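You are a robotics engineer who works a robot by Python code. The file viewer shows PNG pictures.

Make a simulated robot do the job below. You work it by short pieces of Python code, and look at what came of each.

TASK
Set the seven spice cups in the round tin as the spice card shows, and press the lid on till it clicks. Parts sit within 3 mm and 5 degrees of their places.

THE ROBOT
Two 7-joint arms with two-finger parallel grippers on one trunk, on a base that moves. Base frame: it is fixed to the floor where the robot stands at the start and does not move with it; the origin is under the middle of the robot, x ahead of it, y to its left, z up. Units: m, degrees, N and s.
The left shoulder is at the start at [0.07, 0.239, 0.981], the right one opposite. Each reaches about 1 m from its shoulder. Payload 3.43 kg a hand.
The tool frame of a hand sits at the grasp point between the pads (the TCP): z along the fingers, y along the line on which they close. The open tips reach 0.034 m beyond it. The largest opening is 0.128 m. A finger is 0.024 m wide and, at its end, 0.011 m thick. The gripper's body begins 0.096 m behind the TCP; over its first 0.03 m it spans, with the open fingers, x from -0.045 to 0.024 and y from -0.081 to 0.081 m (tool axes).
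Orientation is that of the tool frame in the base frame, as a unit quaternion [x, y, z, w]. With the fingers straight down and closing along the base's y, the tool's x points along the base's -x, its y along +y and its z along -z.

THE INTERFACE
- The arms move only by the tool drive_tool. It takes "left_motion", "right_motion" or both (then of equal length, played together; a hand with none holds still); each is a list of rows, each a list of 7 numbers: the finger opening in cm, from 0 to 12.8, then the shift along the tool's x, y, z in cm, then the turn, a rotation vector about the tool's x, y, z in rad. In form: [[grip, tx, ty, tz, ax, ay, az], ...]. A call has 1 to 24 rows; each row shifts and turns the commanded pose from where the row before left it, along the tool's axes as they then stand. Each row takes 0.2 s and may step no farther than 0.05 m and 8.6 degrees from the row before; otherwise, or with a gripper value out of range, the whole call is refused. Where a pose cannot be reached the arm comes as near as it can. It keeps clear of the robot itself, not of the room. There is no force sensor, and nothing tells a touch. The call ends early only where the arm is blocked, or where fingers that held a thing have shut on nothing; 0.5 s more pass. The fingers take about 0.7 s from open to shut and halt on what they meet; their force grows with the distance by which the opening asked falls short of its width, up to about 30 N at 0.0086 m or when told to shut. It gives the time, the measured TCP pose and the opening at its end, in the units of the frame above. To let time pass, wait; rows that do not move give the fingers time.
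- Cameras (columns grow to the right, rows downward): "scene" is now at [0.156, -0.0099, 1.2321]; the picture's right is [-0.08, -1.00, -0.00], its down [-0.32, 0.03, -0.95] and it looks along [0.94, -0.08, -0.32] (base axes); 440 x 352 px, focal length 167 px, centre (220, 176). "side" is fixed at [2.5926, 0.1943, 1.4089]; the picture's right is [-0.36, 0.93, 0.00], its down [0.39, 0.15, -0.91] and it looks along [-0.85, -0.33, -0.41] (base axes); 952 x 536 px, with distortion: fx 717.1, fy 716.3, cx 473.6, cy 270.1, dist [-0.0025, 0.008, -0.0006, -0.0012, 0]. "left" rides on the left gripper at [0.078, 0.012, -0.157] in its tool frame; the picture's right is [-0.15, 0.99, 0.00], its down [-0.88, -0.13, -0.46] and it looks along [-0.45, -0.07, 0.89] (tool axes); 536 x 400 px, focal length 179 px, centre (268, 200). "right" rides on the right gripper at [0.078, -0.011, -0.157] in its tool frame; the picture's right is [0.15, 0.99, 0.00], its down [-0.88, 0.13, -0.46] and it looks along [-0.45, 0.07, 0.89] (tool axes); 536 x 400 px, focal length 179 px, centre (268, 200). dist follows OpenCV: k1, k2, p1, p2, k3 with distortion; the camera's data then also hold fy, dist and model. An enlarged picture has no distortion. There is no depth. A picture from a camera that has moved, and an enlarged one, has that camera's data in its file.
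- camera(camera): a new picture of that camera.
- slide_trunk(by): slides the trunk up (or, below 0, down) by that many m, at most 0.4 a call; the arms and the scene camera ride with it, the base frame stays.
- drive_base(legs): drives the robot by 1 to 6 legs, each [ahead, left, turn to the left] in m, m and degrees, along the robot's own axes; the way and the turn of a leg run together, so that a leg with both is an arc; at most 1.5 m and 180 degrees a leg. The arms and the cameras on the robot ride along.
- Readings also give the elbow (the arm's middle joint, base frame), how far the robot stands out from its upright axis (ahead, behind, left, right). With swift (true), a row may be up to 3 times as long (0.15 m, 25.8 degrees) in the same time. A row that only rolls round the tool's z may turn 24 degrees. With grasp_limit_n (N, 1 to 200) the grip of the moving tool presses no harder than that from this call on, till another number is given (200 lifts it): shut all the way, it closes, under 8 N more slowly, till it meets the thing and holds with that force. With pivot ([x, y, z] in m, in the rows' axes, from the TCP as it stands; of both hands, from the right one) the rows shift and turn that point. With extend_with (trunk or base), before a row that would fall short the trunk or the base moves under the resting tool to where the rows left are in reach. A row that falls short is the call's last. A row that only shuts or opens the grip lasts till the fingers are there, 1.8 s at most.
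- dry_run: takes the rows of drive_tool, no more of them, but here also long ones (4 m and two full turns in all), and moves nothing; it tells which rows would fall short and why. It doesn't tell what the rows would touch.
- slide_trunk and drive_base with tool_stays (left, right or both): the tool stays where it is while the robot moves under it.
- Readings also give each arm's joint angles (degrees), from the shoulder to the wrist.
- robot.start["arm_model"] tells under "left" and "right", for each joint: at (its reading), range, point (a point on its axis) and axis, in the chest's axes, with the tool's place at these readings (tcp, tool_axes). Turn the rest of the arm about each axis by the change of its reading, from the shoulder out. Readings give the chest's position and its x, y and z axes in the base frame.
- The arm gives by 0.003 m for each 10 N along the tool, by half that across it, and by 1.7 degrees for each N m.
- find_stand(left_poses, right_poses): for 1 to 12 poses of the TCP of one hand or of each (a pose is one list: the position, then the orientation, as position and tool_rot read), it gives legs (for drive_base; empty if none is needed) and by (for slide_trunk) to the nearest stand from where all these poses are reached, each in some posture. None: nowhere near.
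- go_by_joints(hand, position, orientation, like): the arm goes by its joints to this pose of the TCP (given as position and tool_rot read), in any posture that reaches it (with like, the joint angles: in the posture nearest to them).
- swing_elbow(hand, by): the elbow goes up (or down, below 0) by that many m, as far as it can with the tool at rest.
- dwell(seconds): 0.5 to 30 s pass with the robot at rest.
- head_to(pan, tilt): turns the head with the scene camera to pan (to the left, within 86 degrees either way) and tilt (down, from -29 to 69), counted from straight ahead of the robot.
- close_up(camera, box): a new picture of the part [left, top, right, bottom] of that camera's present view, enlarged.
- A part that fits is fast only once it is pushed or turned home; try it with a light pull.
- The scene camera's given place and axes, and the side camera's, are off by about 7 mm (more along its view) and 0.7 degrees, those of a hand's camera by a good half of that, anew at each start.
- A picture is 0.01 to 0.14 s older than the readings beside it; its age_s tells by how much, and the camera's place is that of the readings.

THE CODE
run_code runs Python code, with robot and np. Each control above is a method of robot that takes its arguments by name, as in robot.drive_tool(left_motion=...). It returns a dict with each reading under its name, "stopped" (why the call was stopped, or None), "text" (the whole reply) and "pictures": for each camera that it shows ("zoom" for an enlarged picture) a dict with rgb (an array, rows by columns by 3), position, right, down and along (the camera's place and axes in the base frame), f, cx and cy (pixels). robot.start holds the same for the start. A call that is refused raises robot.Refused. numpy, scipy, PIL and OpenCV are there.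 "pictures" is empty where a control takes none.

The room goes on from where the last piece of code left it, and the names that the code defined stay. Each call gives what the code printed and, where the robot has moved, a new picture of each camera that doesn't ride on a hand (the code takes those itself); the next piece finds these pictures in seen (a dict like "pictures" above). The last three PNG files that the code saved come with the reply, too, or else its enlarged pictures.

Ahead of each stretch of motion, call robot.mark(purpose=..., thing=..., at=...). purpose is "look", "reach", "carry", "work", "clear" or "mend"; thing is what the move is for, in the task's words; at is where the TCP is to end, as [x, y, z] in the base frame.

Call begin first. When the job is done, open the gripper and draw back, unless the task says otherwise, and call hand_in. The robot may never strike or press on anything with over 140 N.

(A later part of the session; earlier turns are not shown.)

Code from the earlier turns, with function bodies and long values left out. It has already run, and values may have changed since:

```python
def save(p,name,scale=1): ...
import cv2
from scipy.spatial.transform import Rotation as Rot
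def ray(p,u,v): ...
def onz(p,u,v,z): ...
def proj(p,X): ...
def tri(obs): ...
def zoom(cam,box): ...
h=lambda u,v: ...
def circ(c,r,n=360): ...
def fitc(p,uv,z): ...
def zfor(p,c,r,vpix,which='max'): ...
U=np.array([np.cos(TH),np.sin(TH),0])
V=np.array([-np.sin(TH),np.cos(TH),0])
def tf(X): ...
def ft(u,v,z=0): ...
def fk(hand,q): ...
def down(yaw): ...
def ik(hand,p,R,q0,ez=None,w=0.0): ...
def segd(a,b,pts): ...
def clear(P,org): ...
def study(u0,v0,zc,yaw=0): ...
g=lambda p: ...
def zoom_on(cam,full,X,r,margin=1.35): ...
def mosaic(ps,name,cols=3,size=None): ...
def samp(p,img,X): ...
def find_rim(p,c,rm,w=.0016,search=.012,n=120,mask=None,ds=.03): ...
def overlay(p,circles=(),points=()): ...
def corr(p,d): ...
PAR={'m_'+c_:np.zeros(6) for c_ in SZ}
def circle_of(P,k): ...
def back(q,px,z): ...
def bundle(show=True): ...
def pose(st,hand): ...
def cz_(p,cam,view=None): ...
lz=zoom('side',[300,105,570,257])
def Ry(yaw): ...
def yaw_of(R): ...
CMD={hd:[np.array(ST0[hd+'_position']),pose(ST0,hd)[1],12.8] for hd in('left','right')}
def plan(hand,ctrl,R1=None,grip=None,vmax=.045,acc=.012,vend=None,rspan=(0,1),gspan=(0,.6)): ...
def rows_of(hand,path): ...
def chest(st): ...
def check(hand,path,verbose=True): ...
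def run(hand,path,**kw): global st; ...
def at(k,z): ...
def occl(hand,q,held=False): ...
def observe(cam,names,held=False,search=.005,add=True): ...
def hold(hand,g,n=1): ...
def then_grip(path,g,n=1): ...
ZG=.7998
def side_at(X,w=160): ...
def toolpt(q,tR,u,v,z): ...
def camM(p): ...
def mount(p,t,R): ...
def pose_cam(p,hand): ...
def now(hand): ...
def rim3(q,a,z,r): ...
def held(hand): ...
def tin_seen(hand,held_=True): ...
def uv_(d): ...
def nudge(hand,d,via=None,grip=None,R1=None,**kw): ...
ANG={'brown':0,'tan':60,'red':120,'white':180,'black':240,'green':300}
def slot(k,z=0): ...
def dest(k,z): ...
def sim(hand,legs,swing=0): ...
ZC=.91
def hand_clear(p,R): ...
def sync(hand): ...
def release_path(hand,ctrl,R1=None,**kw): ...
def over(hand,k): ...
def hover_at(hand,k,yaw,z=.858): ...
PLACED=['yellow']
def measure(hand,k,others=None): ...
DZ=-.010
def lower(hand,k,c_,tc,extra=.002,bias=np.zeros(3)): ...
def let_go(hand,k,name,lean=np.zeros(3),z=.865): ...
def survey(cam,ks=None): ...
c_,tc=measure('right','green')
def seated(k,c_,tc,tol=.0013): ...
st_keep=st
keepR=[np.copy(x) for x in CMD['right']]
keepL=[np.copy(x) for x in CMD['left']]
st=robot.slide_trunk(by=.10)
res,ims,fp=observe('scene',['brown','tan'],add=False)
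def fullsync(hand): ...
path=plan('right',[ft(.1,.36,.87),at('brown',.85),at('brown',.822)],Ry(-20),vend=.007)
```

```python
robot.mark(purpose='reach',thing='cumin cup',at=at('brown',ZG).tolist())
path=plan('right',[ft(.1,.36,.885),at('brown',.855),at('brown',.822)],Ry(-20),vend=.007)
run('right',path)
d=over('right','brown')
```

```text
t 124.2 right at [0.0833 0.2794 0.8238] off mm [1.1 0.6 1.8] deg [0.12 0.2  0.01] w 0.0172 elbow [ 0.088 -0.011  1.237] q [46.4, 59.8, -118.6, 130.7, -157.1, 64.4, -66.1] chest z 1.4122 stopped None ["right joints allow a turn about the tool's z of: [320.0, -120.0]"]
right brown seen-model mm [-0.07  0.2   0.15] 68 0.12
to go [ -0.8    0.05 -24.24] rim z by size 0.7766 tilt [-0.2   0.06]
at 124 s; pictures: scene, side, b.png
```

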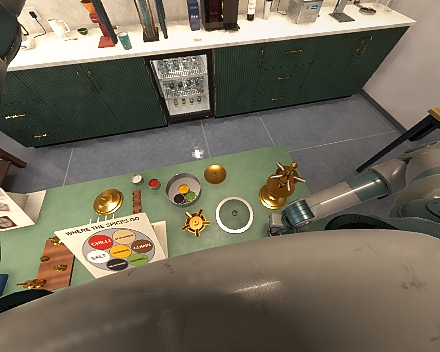

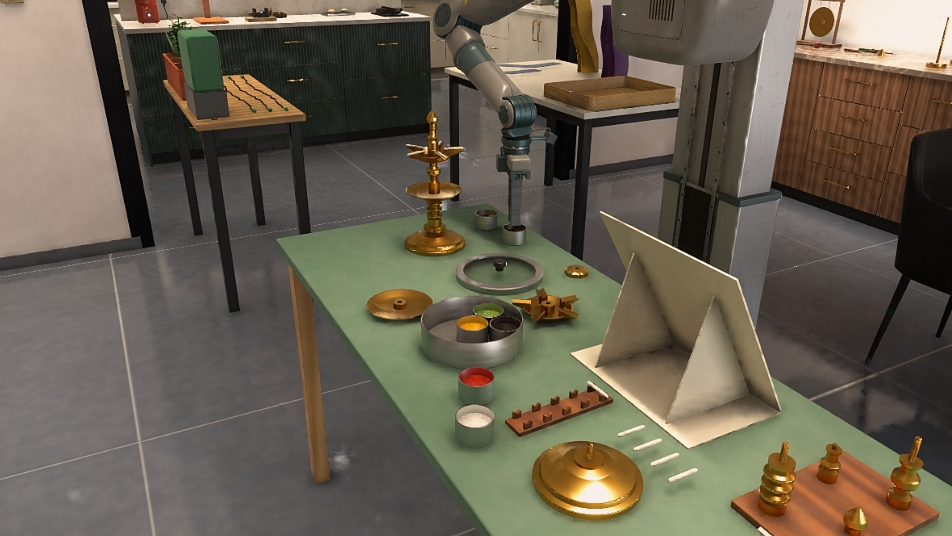

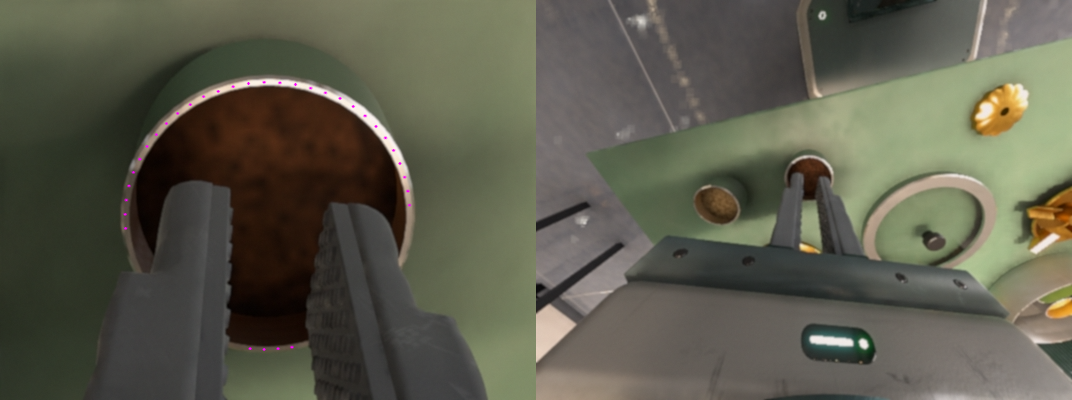

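```python
def lamp_check():
    n=zoom('side',[300,105,570,257]);a=g(lz)[10:535,360:590];b=g(n)[10:535,360:590]
    r=cv2.matchTemplate(g(n),g(lz)[130:330,440:500],cv2.TM_CCOEFF_NORMED);_,mx,_,loc=cv2.minMaxLoc(r);print('lamp shift px',loc[0]-440,loc[1]-130,round(mx,2));return n
nudge('right',d,via=[d*[1,1,.3]],grip=3.3,acc=.008,vend=.005)
c_,im=held('right');mosaic([im,lamp_check()],'b.png',2)
sync('right');p0=CMD['right'][0];tg=hover_at('right','brown',-20)
for zz in(.9,.98):
    ctrl=[np.r_[p0[:2],.85],ft(.17,.49,zz),np.r_[tg[:2],zz-.01],tg]
    path=plan('right',ctrl,Ry(-20),acc=.011,vend=.007);check('right',path)
```

```text
t 130.1 right at [0.0826 0.2787 0.8019] off mm [0.3 0.2 2.4] deg [0.12 0.2  0.06] w 0.0275 elbow [ 0.088 -0.004  1.221] q [44.4, 58.2, -118.4, 127.1, -158.4, 62.4, -65.7] chest z 1.4122 stopped None ["right joints allow a turn about the tool's z of: [310.0, -120.0]"]
asked [ -0.8    0.05 -24.24] error [-1.94  0.74  1.33]
held rim in tool mm [-1.19  0.19 24.67] 88 tcp [0.0806 0.2791 0.8009] tilt [-0.26  0.2 ]
lamp shift px 0 0 0.99
[0.082 0.28  0.809] -20 3.3 hand [0.077 0.443] arm [0.088 0.481] elb [ 0.09 -0.01  1.23] [  45.   59. -118.  128. -158.   63.  -66.] 0.0
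[0.084 0.286 0.825] -20 3.3 hand [0.076 0.438] arm [0.096 0.477] elb [ 0.09 -0.01  1.23] [  46.   59. -118.  130. -157.   65.  -66.] 0.0
[0.092 0.305 0.844] -20 3.3 hand [0.075 0.42 ] arm [0.108 0.46 ] elb [0.11 0.   1.23] [  48.   57. -117.  133. -154.   69.  -65.] 0.0
[0.106 0.338 0.861] -20 3.3 hand [0.073 0.387] arm [0.103 0.428] elb [0.13 0.02 1.22] [  49.   53. -115.  135. -151.   74.  -62.] 0.0
[0.122 0.376 0.873] -20 3.3 hand [0.081 0.348] arm [0.088 0.39 ] elb [0.16 0.05 1.2 ] [  51.   47. -113.  135. -147.   78.  -60.] 0.0
[0.14  0.414 0.882] -20 3.3 hand [0.106 0.309] arm [0.072 0.352] elb [0.19 0.09 1.19] [  52.   41. -110.  134. -143.   82.  -58.] 0.0
[0.163 0.45  0.888] -20 3.3 hand [0.122 0.27 ] arm [0.061 0.316] elb [0.22 0.12 1.19] [  54.   35. -108.  131. -138.   83.  -57.] 0.0
[0.192 0.483 0.893] -20 3.3 hand [0.132 0.235] arm [0.058 0.283] elb [0.24 0.15 1.19] [  56.   31. -106.  127. -134.   84.  -58.] 0.0
[0.224 0.511 0.895] -20 3.3 hand [0.148 0.205] arm [0.063 0.255] elb [0.26 0.18 1.19] [  57.   27. -103.  121. -130.   83.  -60.] 0.0
[0.26  0.536 0.896] -20 3.3 hand [0.171 0.182] arm [0.068 0.234] elb [0.27 0.2  1.2 ] [  59.   23. -102.  115. -126.   82.  -63.] 0.0
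[0.297 0.557 0.894] -20 3.3 hand [0.197 0.172] arm [0.073 0.221] elb [0.28 0.23 1.2 ] [  60.   20. -100.  108. -123.   81.  -68.] 0.0
[0.331 0.574 0.891] -20 3.3 hand [0.224 0.171] arm [0.08  0.215] elb [0.29 0.25 1.21] [  61.   17.  -99.  101. -121.   79.  -72.] 0.0
[0.359 0.589 0.887] -20 3.3 hand [0.247 0.16 ] arm [0.087 0.214] elb [0.3  0.27 1.21] [  62.   15.  -98.   94. -119.   78.  -76.] 0.0
[0.38 0.6  0.88] -20 3.3 hand [0.264 0.155] arm [0.094 0.214] elb [0.3  0.28 1.21] [  62.   12.  -98.   89. -118.   77.  -79.] 0.0
[0.394 0.607 0.872] -20 3.3 hand [0.276 0.154] arm [0.097 0.213] elb [0.3 0.3 1.2] [  61.   11.  -97.   84. -117.   76.  -81.] 0.0
[0.4   0.61  0.863] -20 3.3 hand [0.281 0.154] arm [0.098 0.212] elb [0.3 0.3 1.2] [  61.   10.  -97.   82. -117.   75.  -83.] 0.0
[0.401 0.611 0.858] -20 3.3 hand [0.282 0.154] arm [0.096 0.21 ] elb [0.3  0.31 1.2 ] [  61.    9.  -98.   81. -118.   74.  -83.] 0.0
17 rows; least clearance hand lamp/card, arm lamp/card [0.073 0.154 0.058 0.21 ]
every row is in reach
[0.082 0.28  0.809] -20 3.3 hand [0.077 0.443] arm [0.088 0.481] elb [ 0.09 -0.01  1.23] [  45.   59. -118.  128. -158.   63.  -66.] 0.0
[0.084 0.285 0.826] -20 3.3 hand [0.076 0.439] arm [0.097 0.478] elb [ 0.09 -0.01  1.23] [  46.   59. -118.  130. -157.   65.  -66.] 0.0
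[0.09  0.301 0.849] -20 3.3 hand [0.075 0.425] arm [0.111 0.465] elb [ 0.1  -0.    1.23] [  48.   58. -117.  134. -154.   69.  -65.] 0.0
[0.102 0.327 0.875] -20 3.3 hand [0.074 0.4  ] arm [0.113 0.442] elb [0.12 0.01 1.23] [  50.   55. -115.  138. -151.   74.  -63.] 0.0
[0.115 0.36  0.899] -20 3.3 hand [0.077 0.368] arm [0.107 0.413] elb [0.15 0.04 1.22] [  52.   50. -113.  140. -146.   80.  -60.] 0.0
[0.13  0.395 0.921] -20 3.3 hand [0.099 0.335] arm [0.099 0.385] elb [0.19 0.07 1.21] [  55.   44. -110.  141. -141.   84.  -57.] 0.0
[0.149 0.429 0.94 ] -20 3.3 hand [0.13  0.301] arm [0.092 0.357] elb [0.22 0.1  1.21] [  57.   39. -107.  140. -135.   88.  -54.] 0.0
[0.172 0.461 0.956] -20 3.3 hand [0.144 0.266] arm [0.093 0.331] elb [0.25 0.13 1.22] [  60.   34. -104.  138. -130.   89.  -53.] 0.0
[0.201 0.492 0.967] -20 3.3 hand [0.159 0.233] arm [0.098 0.308] elb [0.27 0.16 1.22] [  62.   29. -101.  133. -125.   89.  -54.] 0.0
[0.234 0.519 0.973] -20 3.3 hand [0.179 0.207] arm [0.103 0.288] elb [0.28 0.19 1.23] [  64.   26.  -99.  128. -121.   89.  -57.] 0.0
[0.271 0.542 0.975] -20 3.3 hand [0.2   0.189] arm [0.111 0.273] elb [0.3  0.21 1.24] [  65.   23.  -97.  121. -118.   88.  -61.] 0.0
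[0.309 0.562 0.973] -20 3.3 hand [0.224 0.181] arm [0.117 0.263] elb [0.31 0.23 1.25] [  67.   20.  -96.  113. -116.   86.  -65.] 0.0
[0.346 0.582 0.962] -20 3.3 hand [0.248 0.182] arm [0.121 0.253] elb [0.31 0.25 1.24] [  67.   17.  -95.  105. -115.   84.  -71.] 0.0
[0.374 0.597 0.941] -20 3.3 hand [0.266 0.171] arm [0.119 0.243] elb [0.31 0.27 1.24] [  66.   14.  -95.   97. -115.   82.  -75.] 0.0
[0.391 0.605 0.916] -20 3.3 hand [0.275 0.16 ] arm [0.114 0.232] elb [0.31 0.29 1.23] [  65.   12.  -96.   90. -115.   79.  -79.] 0.0
[0.398 0.609 0.892] -20 3.3 hand [0.279 0.155] arm [0.108 0.223] elb [0.31 0.3  1.22] [  63.   11.  -97.   86. -116.   77.  -81.] 0.0
[0.4   0.61  0.874] -20 3.3 hand [0.281 0.154] arm [0.102 0.216] elb [0.3  0.3  1.21] [  62.   10.  -97.   83. -117.   76.  -82.] 0.0
[0.401 0.611 0.863] -20 3.3 hand [0.281 0.154] arm [0.099 0.212] elb [0.3 0.3 1.2] [  61.   10.  -98.   81. -117.   75.  -83.] 0.0
[0.401 0.611 0.858] -20 3.3 hand [0.282 0.154] arm [0.097 0.21 ] elb [0.3  0.31 1.2 ] [  61.    9.  -98.   81. -118.   74.  -83.] 0.0
19 rows; least clearance hand lamp/card, arm lamp/card [0.074 0.154 0.088 0.21 ]
every row is in reach
at 130 s; pictures: scene, side, b.png
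```

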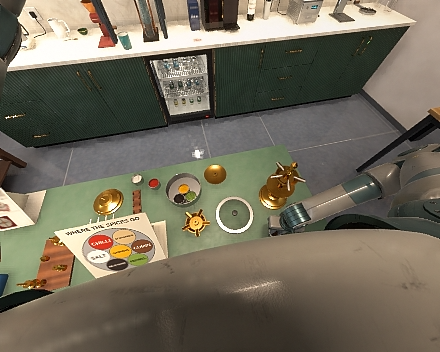

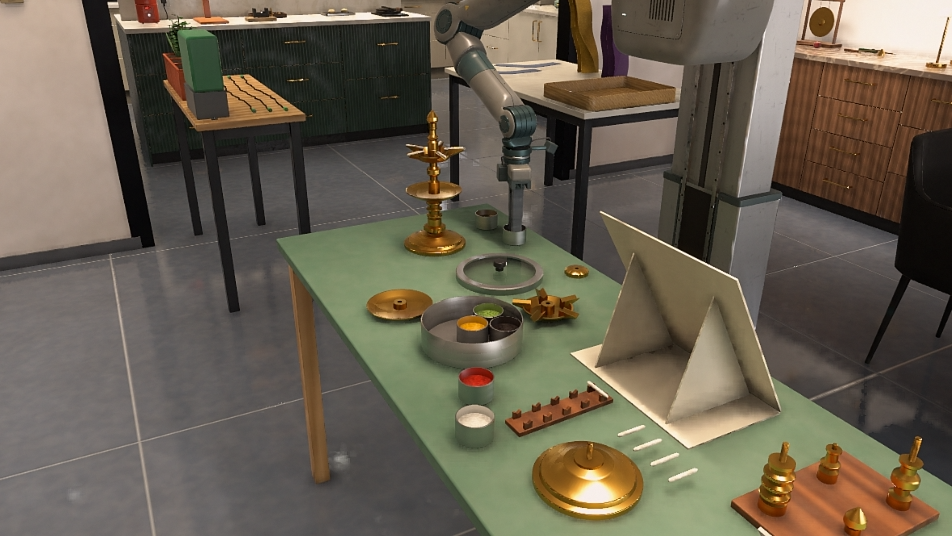

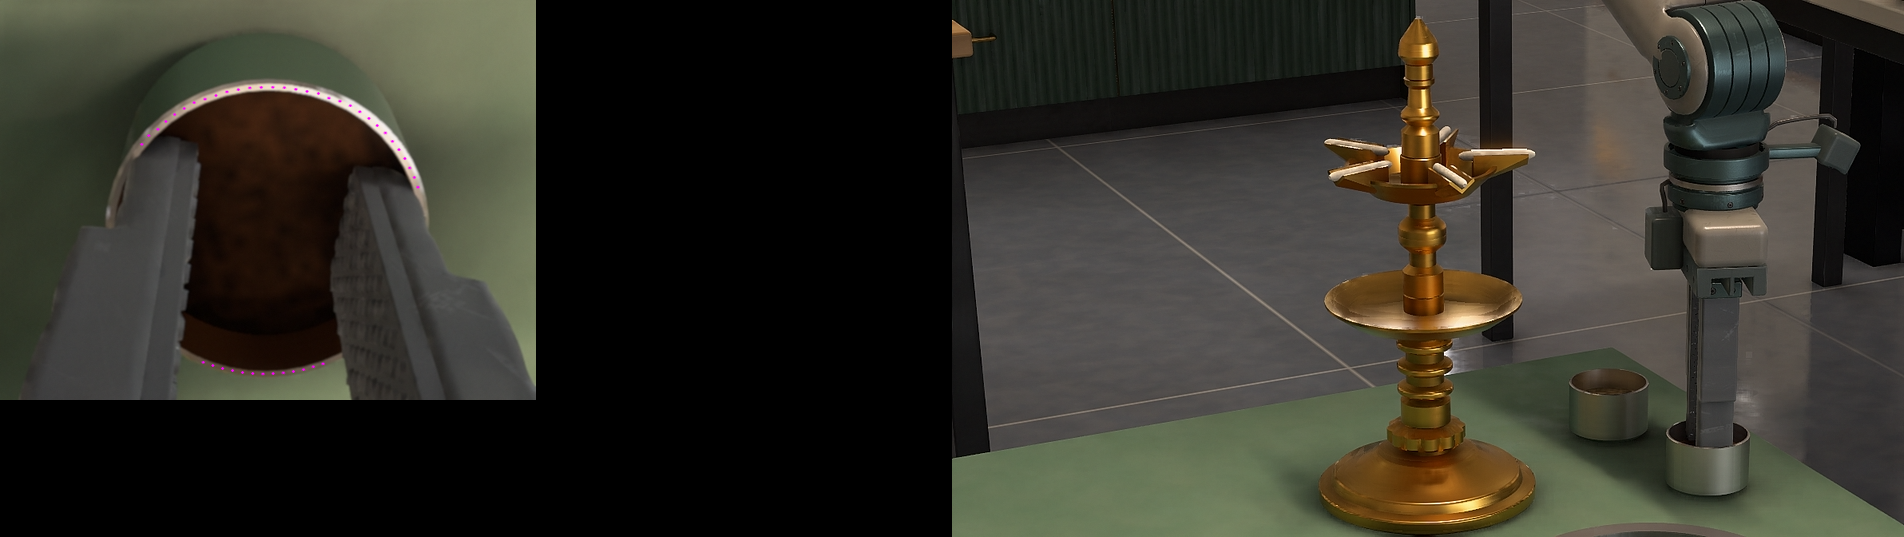

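```python
robot.mark(purpose='carry',thing='cumin cup',at=dest('brown',.804).tolist())
zz=.96;ctrl=[np.r_[p0[:2],.85],ft(.17,.49,zz),np.r_[tg[:2],zz-.02],tg]
run('right',plan('right',ctrl,Ry(-20),acc=.011,vend=.007))
c_,tc=measure('right','brown')
res,ims,fp=observe('right',['green_in','yellow_in','black_in'],held=True,add=False)
for k in res: print(k,uv_(np.r_[res[k][:2]-tc[:2],0]-(slot(k[:-3]) if k[:-3] in ANG else 0)))
```

```text
t 134.9 right at [0.4003 0.6115 0.8552] off mm [ 0.1  1.  -2.8] deg [0.12 0.2  0.06] w 0.0275 elbow [0.301 0.303 1.199] q [61.2, 9.5, -98.5, 81.7, -117.3, 74.1, -82.4] chest z 1.4109 stopped None ["right joints allow a turn about the tool's z of: [290.0, -90.0]"]
held rim in tool mm [-1.32  0.28 25.06] 82 tcp [0.4008 0.6097 0.8548] tilt [-0.21  0.11]
right tin seen-model mm [-0.67 -0.65 -0.15] 81 0.09
cup - slot [ 0.41 -0.25 40.54]
right green_in seen-model mm [-0.27 -2.55  0.04] 120 0.15
right yellow_in seen-model mm [-0.94 -0.7  -0.2 ] 96 0.05
right black_in seen-model mm [-1.27 -0.16  0.01] 120 0.08
green_in [ 1.49 -1.2   0.  ]
yellow_in [-0.62  0.09  0.  ]
black_in [-0.84 -0.07  0.  ]
at 135 s; pictures: scene, side, b.png, c.png
```

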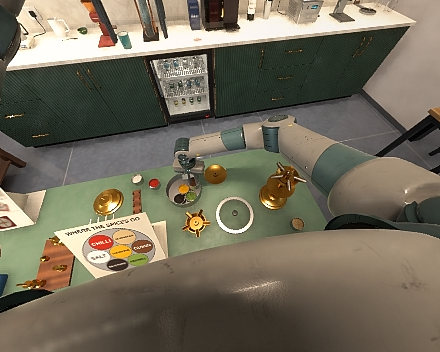

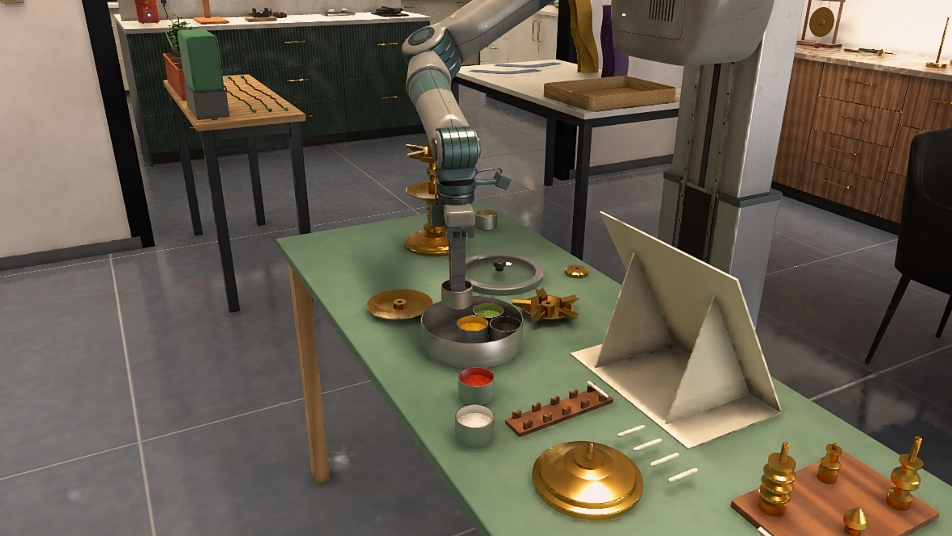

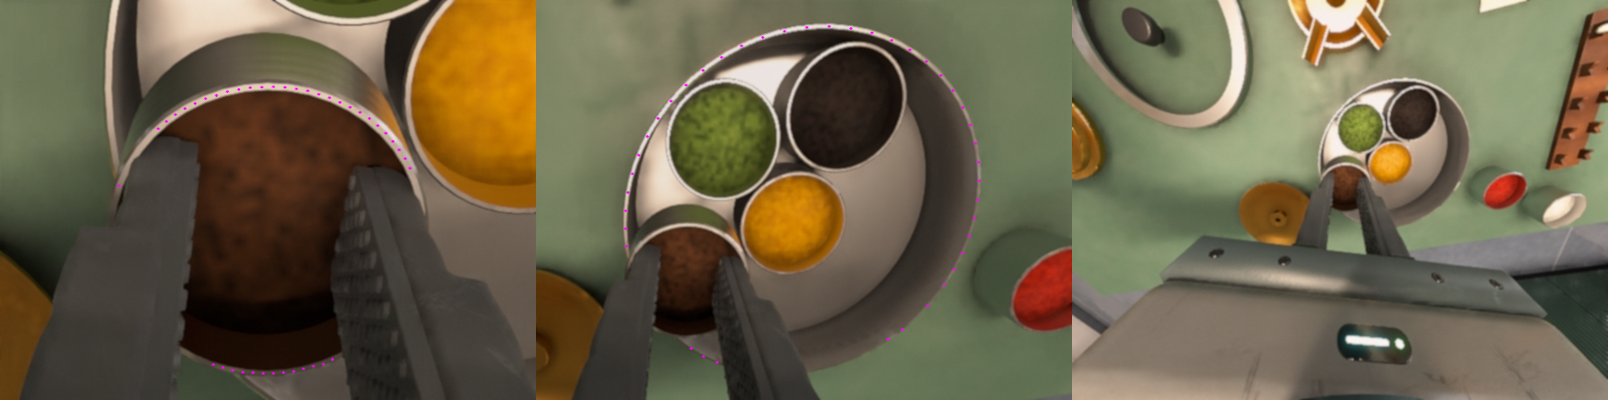

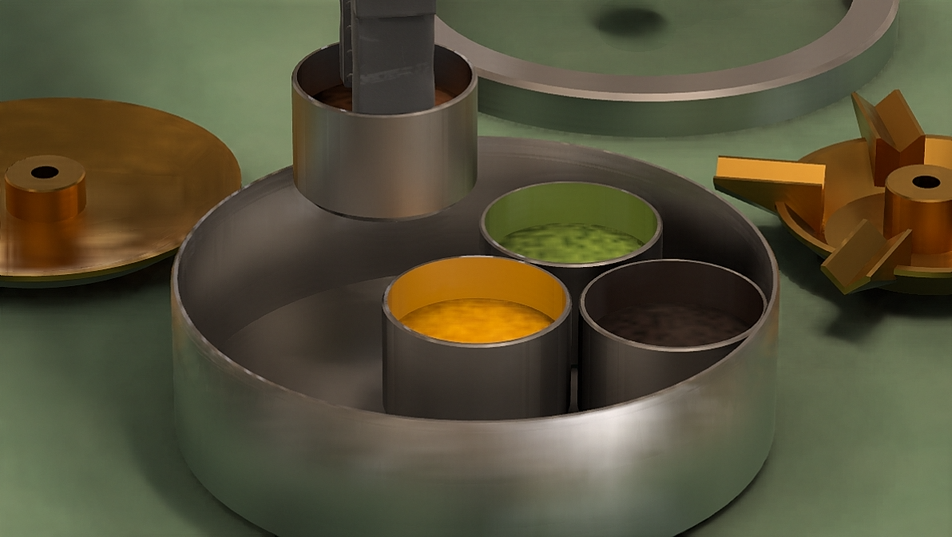

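```python
lower('right','brown',c_,tc,bias=.0002*U-.0002*V)
c_,tc=measure('right','brown')
if seated('brown',c_,tc,.0014):
    let_go('right','brown','cumin');ims=survey('right');survey('side');mosaic(ims,'a.png',3)
```

```text
t 136.6 right at [0.4008 0.6109 0.8043] off mm [0.9 0.8 2. ] deg [0.06 0.1  0.06] w 0.0275 elbow [0.287 0.322 1.177] q [57.6, 7.4, -100.1, 74.2, -119.0, 69.5, -85.5] chest z 1.4112 stopped None ["right joints allow a turn about the tool's z of: [290.0, -90.0]"]
asked [-2.100e-01  5.000e-02 -5.254e+01] error [0.57 1.6  2.16]
held rim in tool mm [-1.24  0.22 24.76] 80 tcp [0.4012 0.6114 0.8044] tilt [-0.16  0.13]
right tin seen-model mm [ 0.85 -0.55 -0.15] 87 0.11
cup - slot [-0.38  0.31 -9.58]
t 138.5 right at [0.3996 0.6095 0.864 ] off mm [-2.2 -0.3 -1. ] deg [0.12 0.2  0.06] w 0.0151 elbow [0.304 0.303 1.21 ] q [62.1, 9.8, -98.6, 83.0, -116.7, 74.7, -81.7] chest z 1.4107 stopped None ["right joints allow a turn about the tool's z of: [290.0, -90.0]"]
right tin seen-model mm [-0.78 -0.05  0.18] 85 0.09
right yellow_in seen-model mm [-1.04 -0.14 -0.07] 110 0.05
right black_in seen-model mm [-1.38  0.69  0.12] 118 0.08
right green_in seen-model mm [-0.59 -1.77  0.12] 117 0.13
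right brown_in seen-model mm [-1.67 -0.87  0.12] 77 0.09
  == right yellow off its place [-0.52  0.11  0.  ]
  == right black off its place [-0.94  0.16  0.  ]
  == right green off its place [ 1.28 -1.17  0.  ]
  == right brown off its place [-0.13 -1.21  0.  ]
side tin seen-model mm [-0.01 -0.02 -0.1 ] 112 0.12
side yellow_in seen-model mm [0.87 0.26 0.26] 85 0.13
side black_in seen-model mm [-0.29  0.44  0.19] 92 0.12
side green_in seen-model mm [ 1.2  -1.55  0.57] 90 0.15
side brown_in seen-model mm [-0.14 -0.49  0.3 ] 82 0.12
  == side yellow off its place [0.09 1.15 0.  ]
  == side black off its place [-0.52  0.16  0.  ]
  == side green off its place [ 1.92 -0.34  0.  ]
  == side brown off its place [ 0.21 -0.43  0.  ]
at 139 s; pictures: scene, side, b.png, c.png, a.png
```

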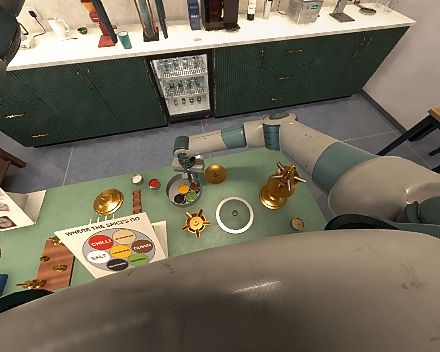

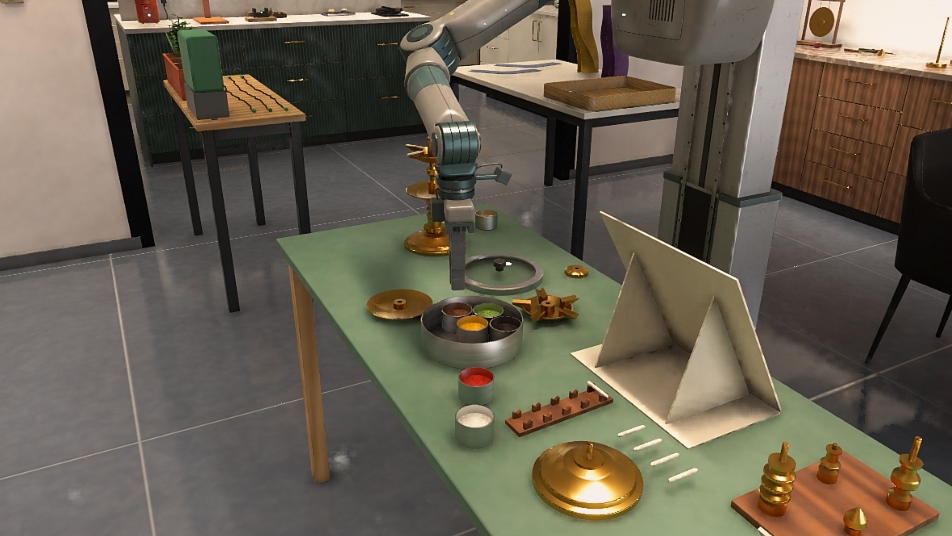

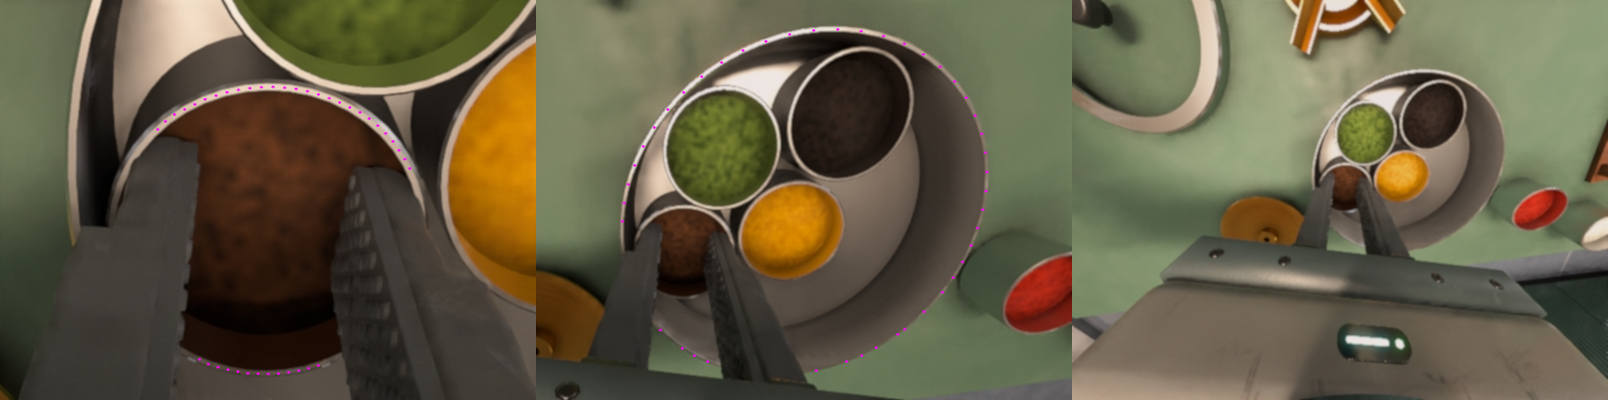

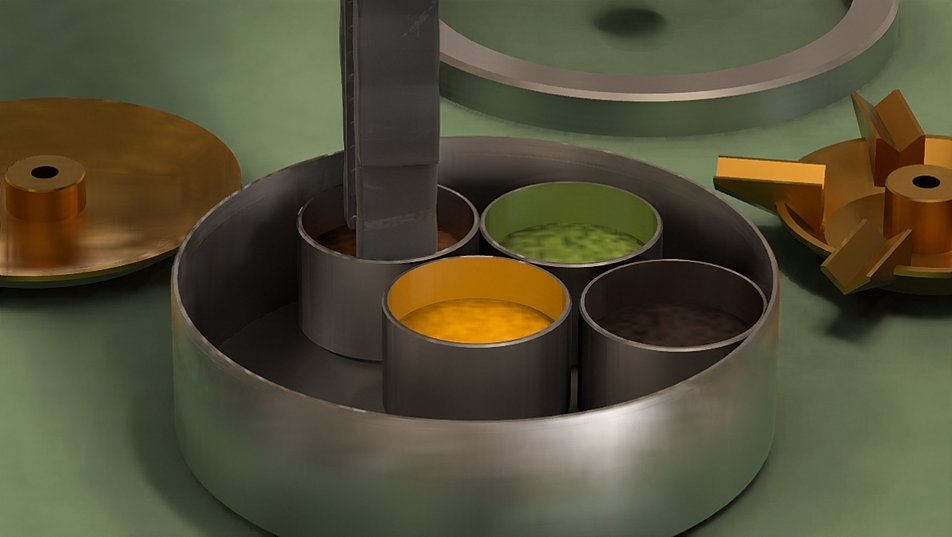

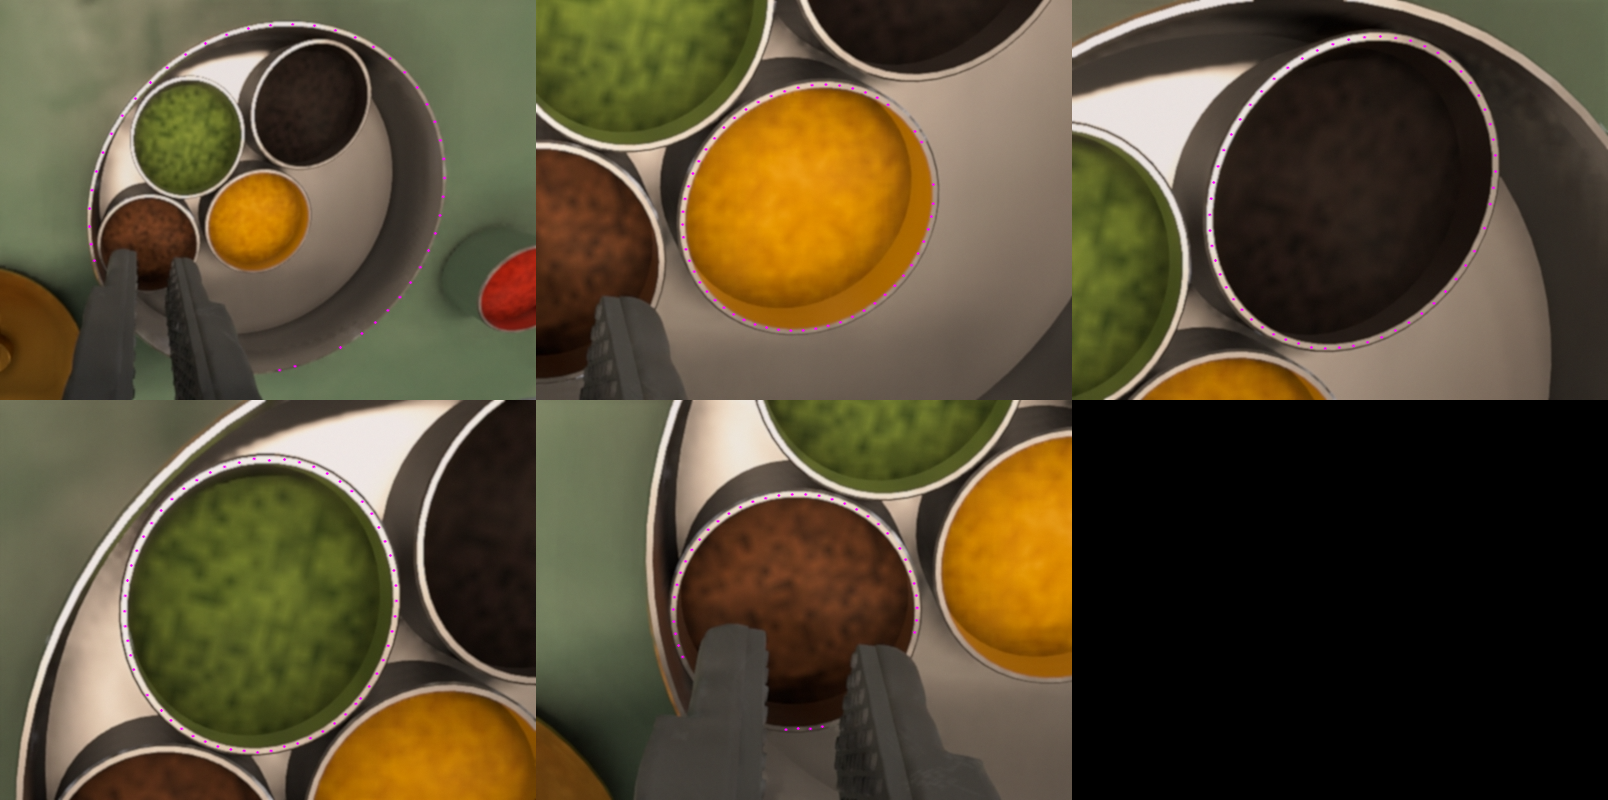

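```python
def least(hand,path):
    cp,cR=chest(st);q=np.array(st[hand+'_joint angles']);out=[]
    for p,R,g_ in path:
        q,e,P=ik(hand,cR.T@(p-cp),cR.T@R,q);P=np.array([tf(cp+cR@x) for x in P]);out.append([*hand_clear(p,R),*clear(P,0)])
    txt=robot.dry_run(**{hand+'_motion':rows_of(hand,path)[:24]})['text'];m=np.min(out,0)
    print(len(path),'rows',m.round(3),'end elbow',P[3].round(2),q.round(0),txt);return m,'every row is in reach' in txt
sync('right')
path=plan('right',[ft(.2,.51,.97),ft(.07,.3,.885),at('tan',.855),at('tan',.822)],Ry(0),vend=.007,rspan=(.5,.9))
m,ok=least('right',path)
if ok and m[0]>.04 and m[2]>.055:
    robot.mark(purpose='reach',thing='coriander cup',at=at('tan',ZG).tolist())
    run('right',path);d=over('right','tan');lamp_check()
```

```text
19 rows [0.055 0.154 0.086 0.212] end elbow [ 0.04 -0.06  1.32] [  56.   74. -127.  122. -151.   45. -102.] every row is in reach
t 143.6 right at [0.0971 0.156  0.8219] off mm [ 1.8 -1.  -0.1] deg [ 0.4   0.09 -0.19] w 0.0151 elbow [ 0.02  -0.059  1.309] q [50.0, 74.8, -118.7, 122.5, -149.4, 47.3, -104.5] chest z 1.4121 stopped None ["right joints allow a turn about the tool's z of: [290.0, -80.0]"]
right tan seen-model mm [0.17 0.05 0.32] 62 0.09
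to go [ -2.73  -0.52 -22.53] rim z by size 0.7777 tilt [-0.01  0.33]
lamp shift px 0 0 0.99
at 144 s; pictures: scene, side, b.png
```

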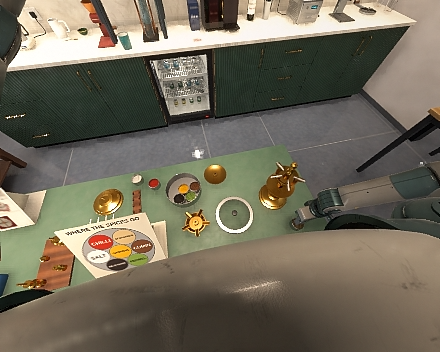

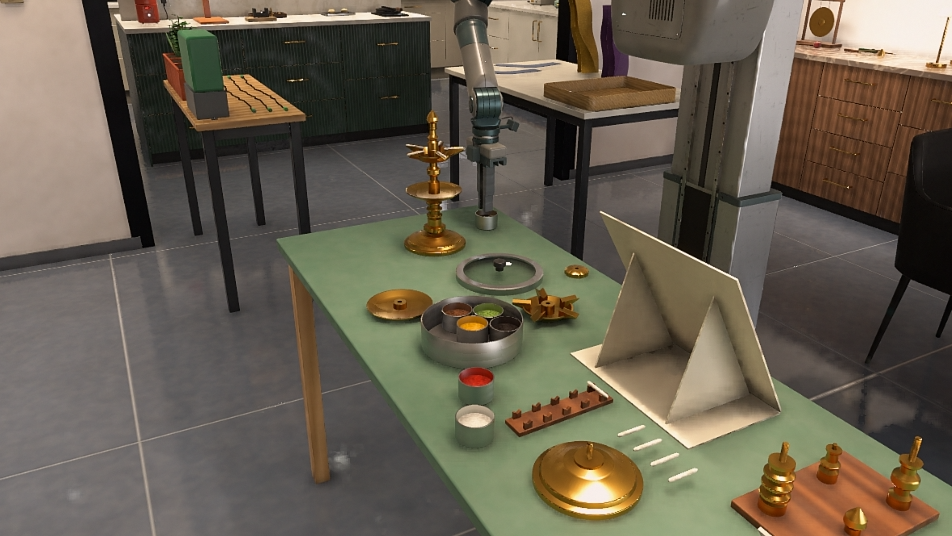

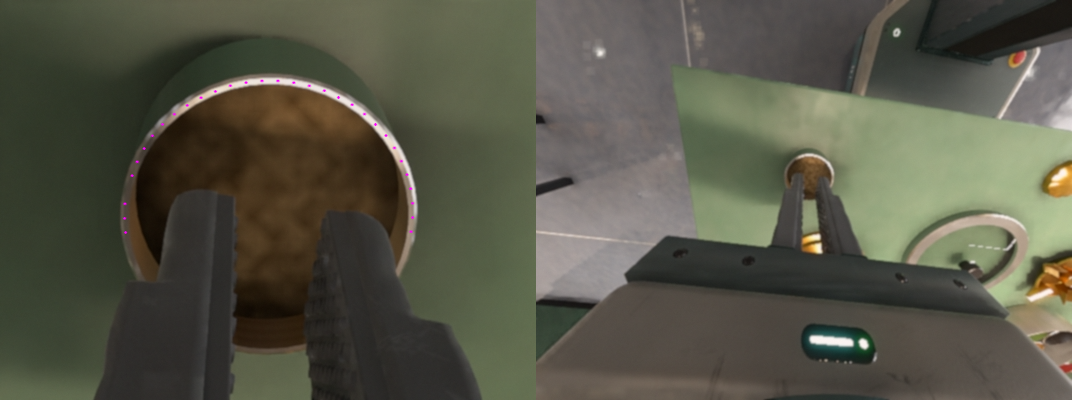

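```python
d=d+[0,0,-.0005]
nudge('right',d,via=[d*[1,1,.3]],grip=3.3,acc=.008,vend=.005)
c_,im=held('right')
sync('right');p0=CMD['right'][0];tg=hover_at('right','tan',-20)
path=plan('right',[np.r_[p0[:2],.845],ft(.07,.3,.885),ft(.2,.51,.96),np.r_[tg[:2],.93],tg],Ry(-20),acc=.011,vend=.007,rspan=(.2,.6))
m,ok=least('right',path)
if ok and m[0]>.04 and m[2]>.055 and .025<st['right_gripper_width']<.029:
    robot.mark(purpose='carry',thing='coriander cup',at=dest('tan',.804).tolist())
    run('right',path);c_,tc=measure('right','tan')
    res,ims,fp=observe('right',['green_in','yellow_in','brown_in'],held=True,add=False)
    for k in res: print(k,uv_(np.r_[res[k][:2]-tc[:2],0]-(slot(k[:-3]) if k[:-3] in ANG else 0)))
```

```text
t 149.4 right at [0.0939 0.1577 0.8021] off mm [0.7 2.3 2.5] deg [ 0.07 -0.15 -0.08] w 0.0277 elbow [ 0.027 -0.054  1.297] q [47.3, 72.6, -118.3, 119.6, -151.8, 45.7, -102.2] chest z 1.4121 stopped None ["right joints allow a turn about the tool's z of: [360.0, -80.0]"]
asked [ -2.73  -0.52 -23.03] error [0.33 0.55 1.76]
held rim in tool mm [-0.65  0.08 24.9 ] 76 tcp [0.0952 0.156  0.8014] tilt [-0.02  0.14]
22 rows [0.056 0.161 0.064 0.229] end elbow [0.3  0.36 1.19] [  59.    2.  -91.   66. -118.   76.  -94.] every row is in reach
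t 155.1 right at [0.4521 0.6408 0.8524] off mm [-0.4  0.2 -5.6] deg [-0.14  0.22  0.16] w 0.0277 elbow [0.296 0.355 1.194] q [59.5, 2.8, -92.2, 66.8, -117.6, 75.5, -92.5] chest z 1.4115 stopped None ["right joints allow a turn about the tool's z of: [290.0, -80.0]"]
held rim in tool mm [-0.55  0.38 24.96] 80 tcp [0.4526 0.6421 0.853 ] tilt [-0.23  0.  ]
right tin seen-model mm [ 1.37 -0.05 -0.23] 94 0.08
cup - slot [-1.14  0.4  38.95]
right green_in seen-model mm [ 1.75 -1.87 -0.02] 110 0.13
right yellow_in seen-model mm [ 1.38 -0.09  0.03] 109 0.12
right brown_in seen-model mm [ 0.66 -0.66 -0.01] 120 0.11
green_in [ 1.46 -1.14  0.  ]
yellow_in [-0.38  0.31  0.  ]
brown_in [-0.16 -0.95  0.  ]
at 155 s; pictures: scene, side, b.png, c.png
```

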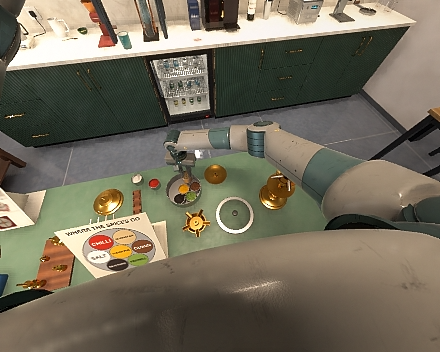

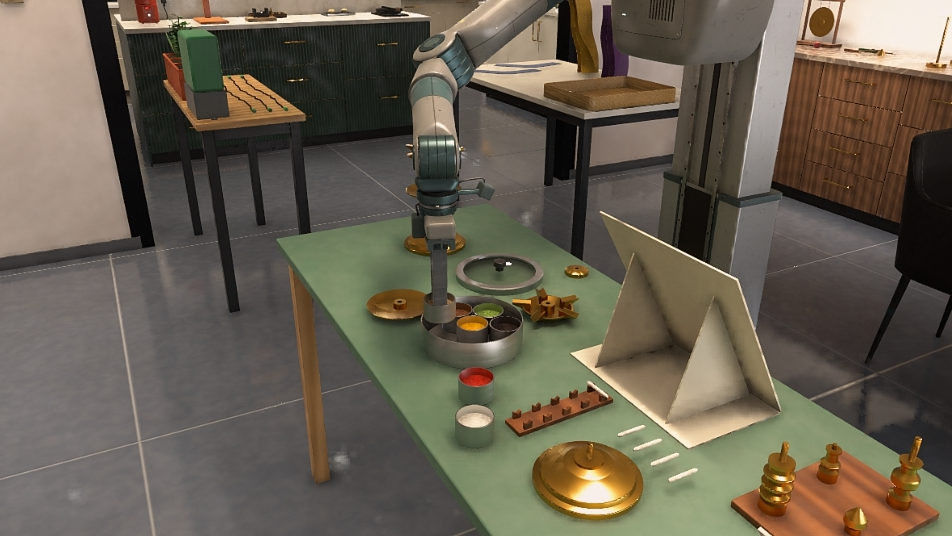

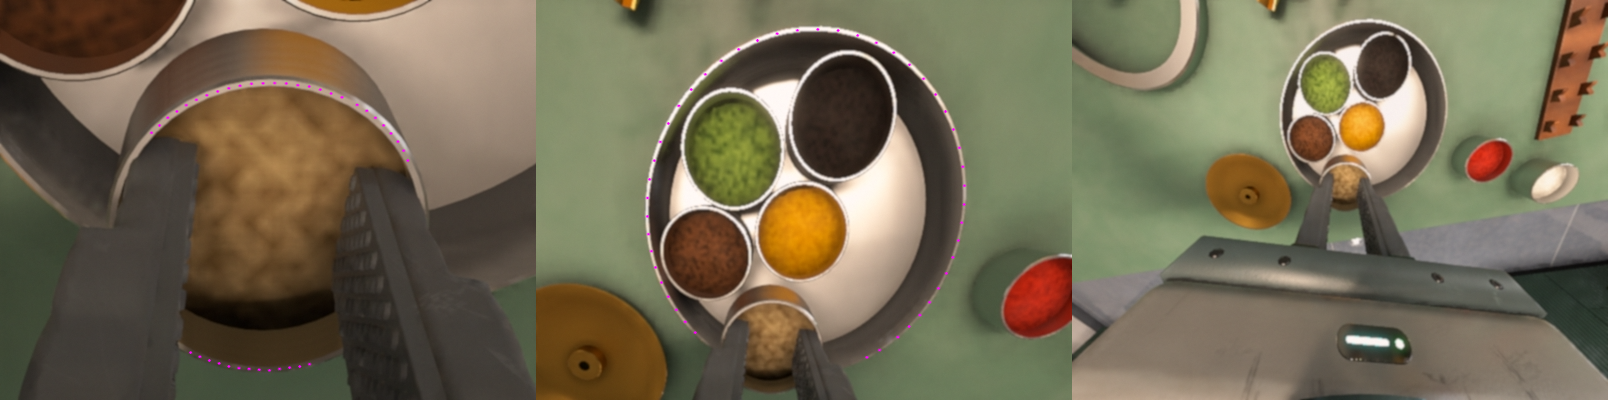

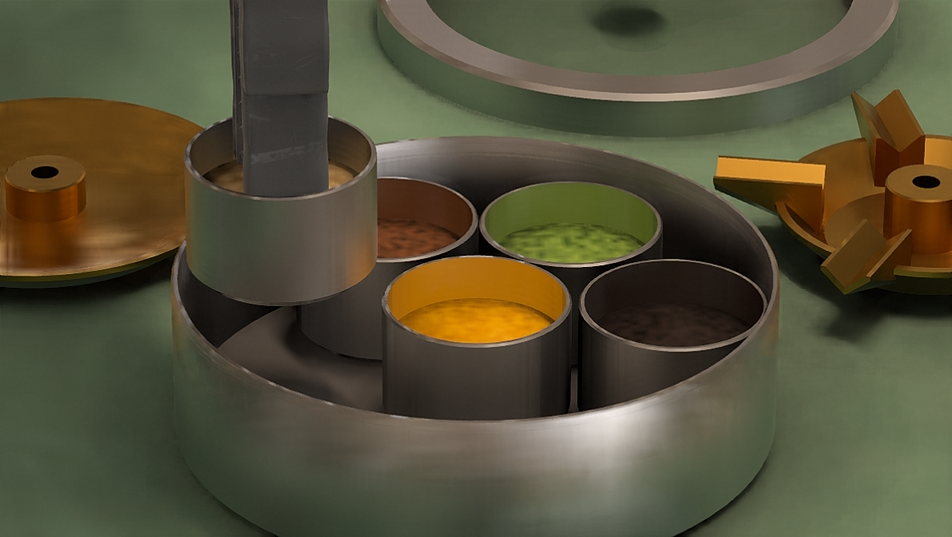

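```python
lower('right','tan',c_,tc,bias=-.0002*U)
c_,tc=measure('right','tan')
if seated('tan',c_,tc,.0014):
    let_go('right','tan','coriander');ims=survey('right');survey('side');mosaic(ims,'a.png',3)
```

```text
t 156.9 right at [0.4522 0.6405 0.8057] off mm [-1.8  0.1  3.6] deg [-0.14  0.22  0.16] w 0.0277 elbow [0.283 0.371 1.176] q [56.3, 0.3, -93.5, 58.4, -118.4, 70.4, -96.6] chest z 1.4116 stopped None ["right joints allow a turn about the tool's z of: [290.0, -70.0]"]
asked [  0.94  -0.4  -50.95] error [-1.25 -1.61  3.13]
held rim in tool mm [-0.62  0.39 25.51] 69 tcp [0.4523 0.64   0.8052] tilt [-0.14 -0.11]
right tin seen-model mm [-0.38  0.07 -0.34] 72 0.1
cup - slot [ 0.06 -0.58 -9.37]
t 158.8 right at [0.4526 0.6387 0.8627] off mm [-0.8 -1.3 -2.3] deg [0.06 0.1  0.16] w 0.0178 elbow [0.301 0.351 1.195] q [59.6, 3.6, -91.2, 68.7, -117.9, 76.7, -92.0] chest z 1.4115 stopped None ["right joints allow a turn about the tool's z of: [290.0, -80.0]"]
right tin seen-model mm [-0.57 -0.99 -0.12] 100 0.09
right yellow_in seen-model mm [-0.49 -1.01  0.06] 106 0.1
right black_in seen-model mm [-1.18 -0.41 -0.03] 114 0.07
right green_in seen-model mm [-0.2  -2.78  0.03] 112 0.13
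right brown_in seen-model mm [-1.25 -1.66  0.06] 120 0.11
right tan_in seen-model mm [-1.71 -1.57  0.08] 69 0.1
  == right yellow off its place [-0.31  0.38  0.  ]
  == right black off its place [-0.84  0.03  0.  ]
  == right green off its place [ 1.46 -1.1   0.  ]
  == right brown off its place [-0.06 -0.96  0.  ]
  == right tan off its place [-0.47 -1.2   0.  ]
side tin seen-model mm [-0.01 -0.03 -0.1 ] 109 0.12
side yellow_in seen-model mm [0.85 0.23 0.3 ] 95 0.14
side black_in seen-model mm [-0.28  0.43  0.2 ] 92 0.12
side green_in seen-model mm [ 1.23 -1.64  0.57] 88 0.15
side brown_in seen-model mm [-0.01 -0.33  0.47] 83 0.15
side tan_in seen-model mm [-0.28 -0.41  0.55] 89 0.15
  == side yellow off its place [0.09 1.11 0.  ]
  == side black off its place [-0.5   0.16  0.  ]
  == side green off its place [ 2.   -0.39  0.  ]
  == side brown off its place [ 0.2  -0.23  0.  ]
  == side tan off its place [ 0.05 -0.46  0.  ]
at 159 s; pictures: scene, side, b.png, c.png, a.png
```

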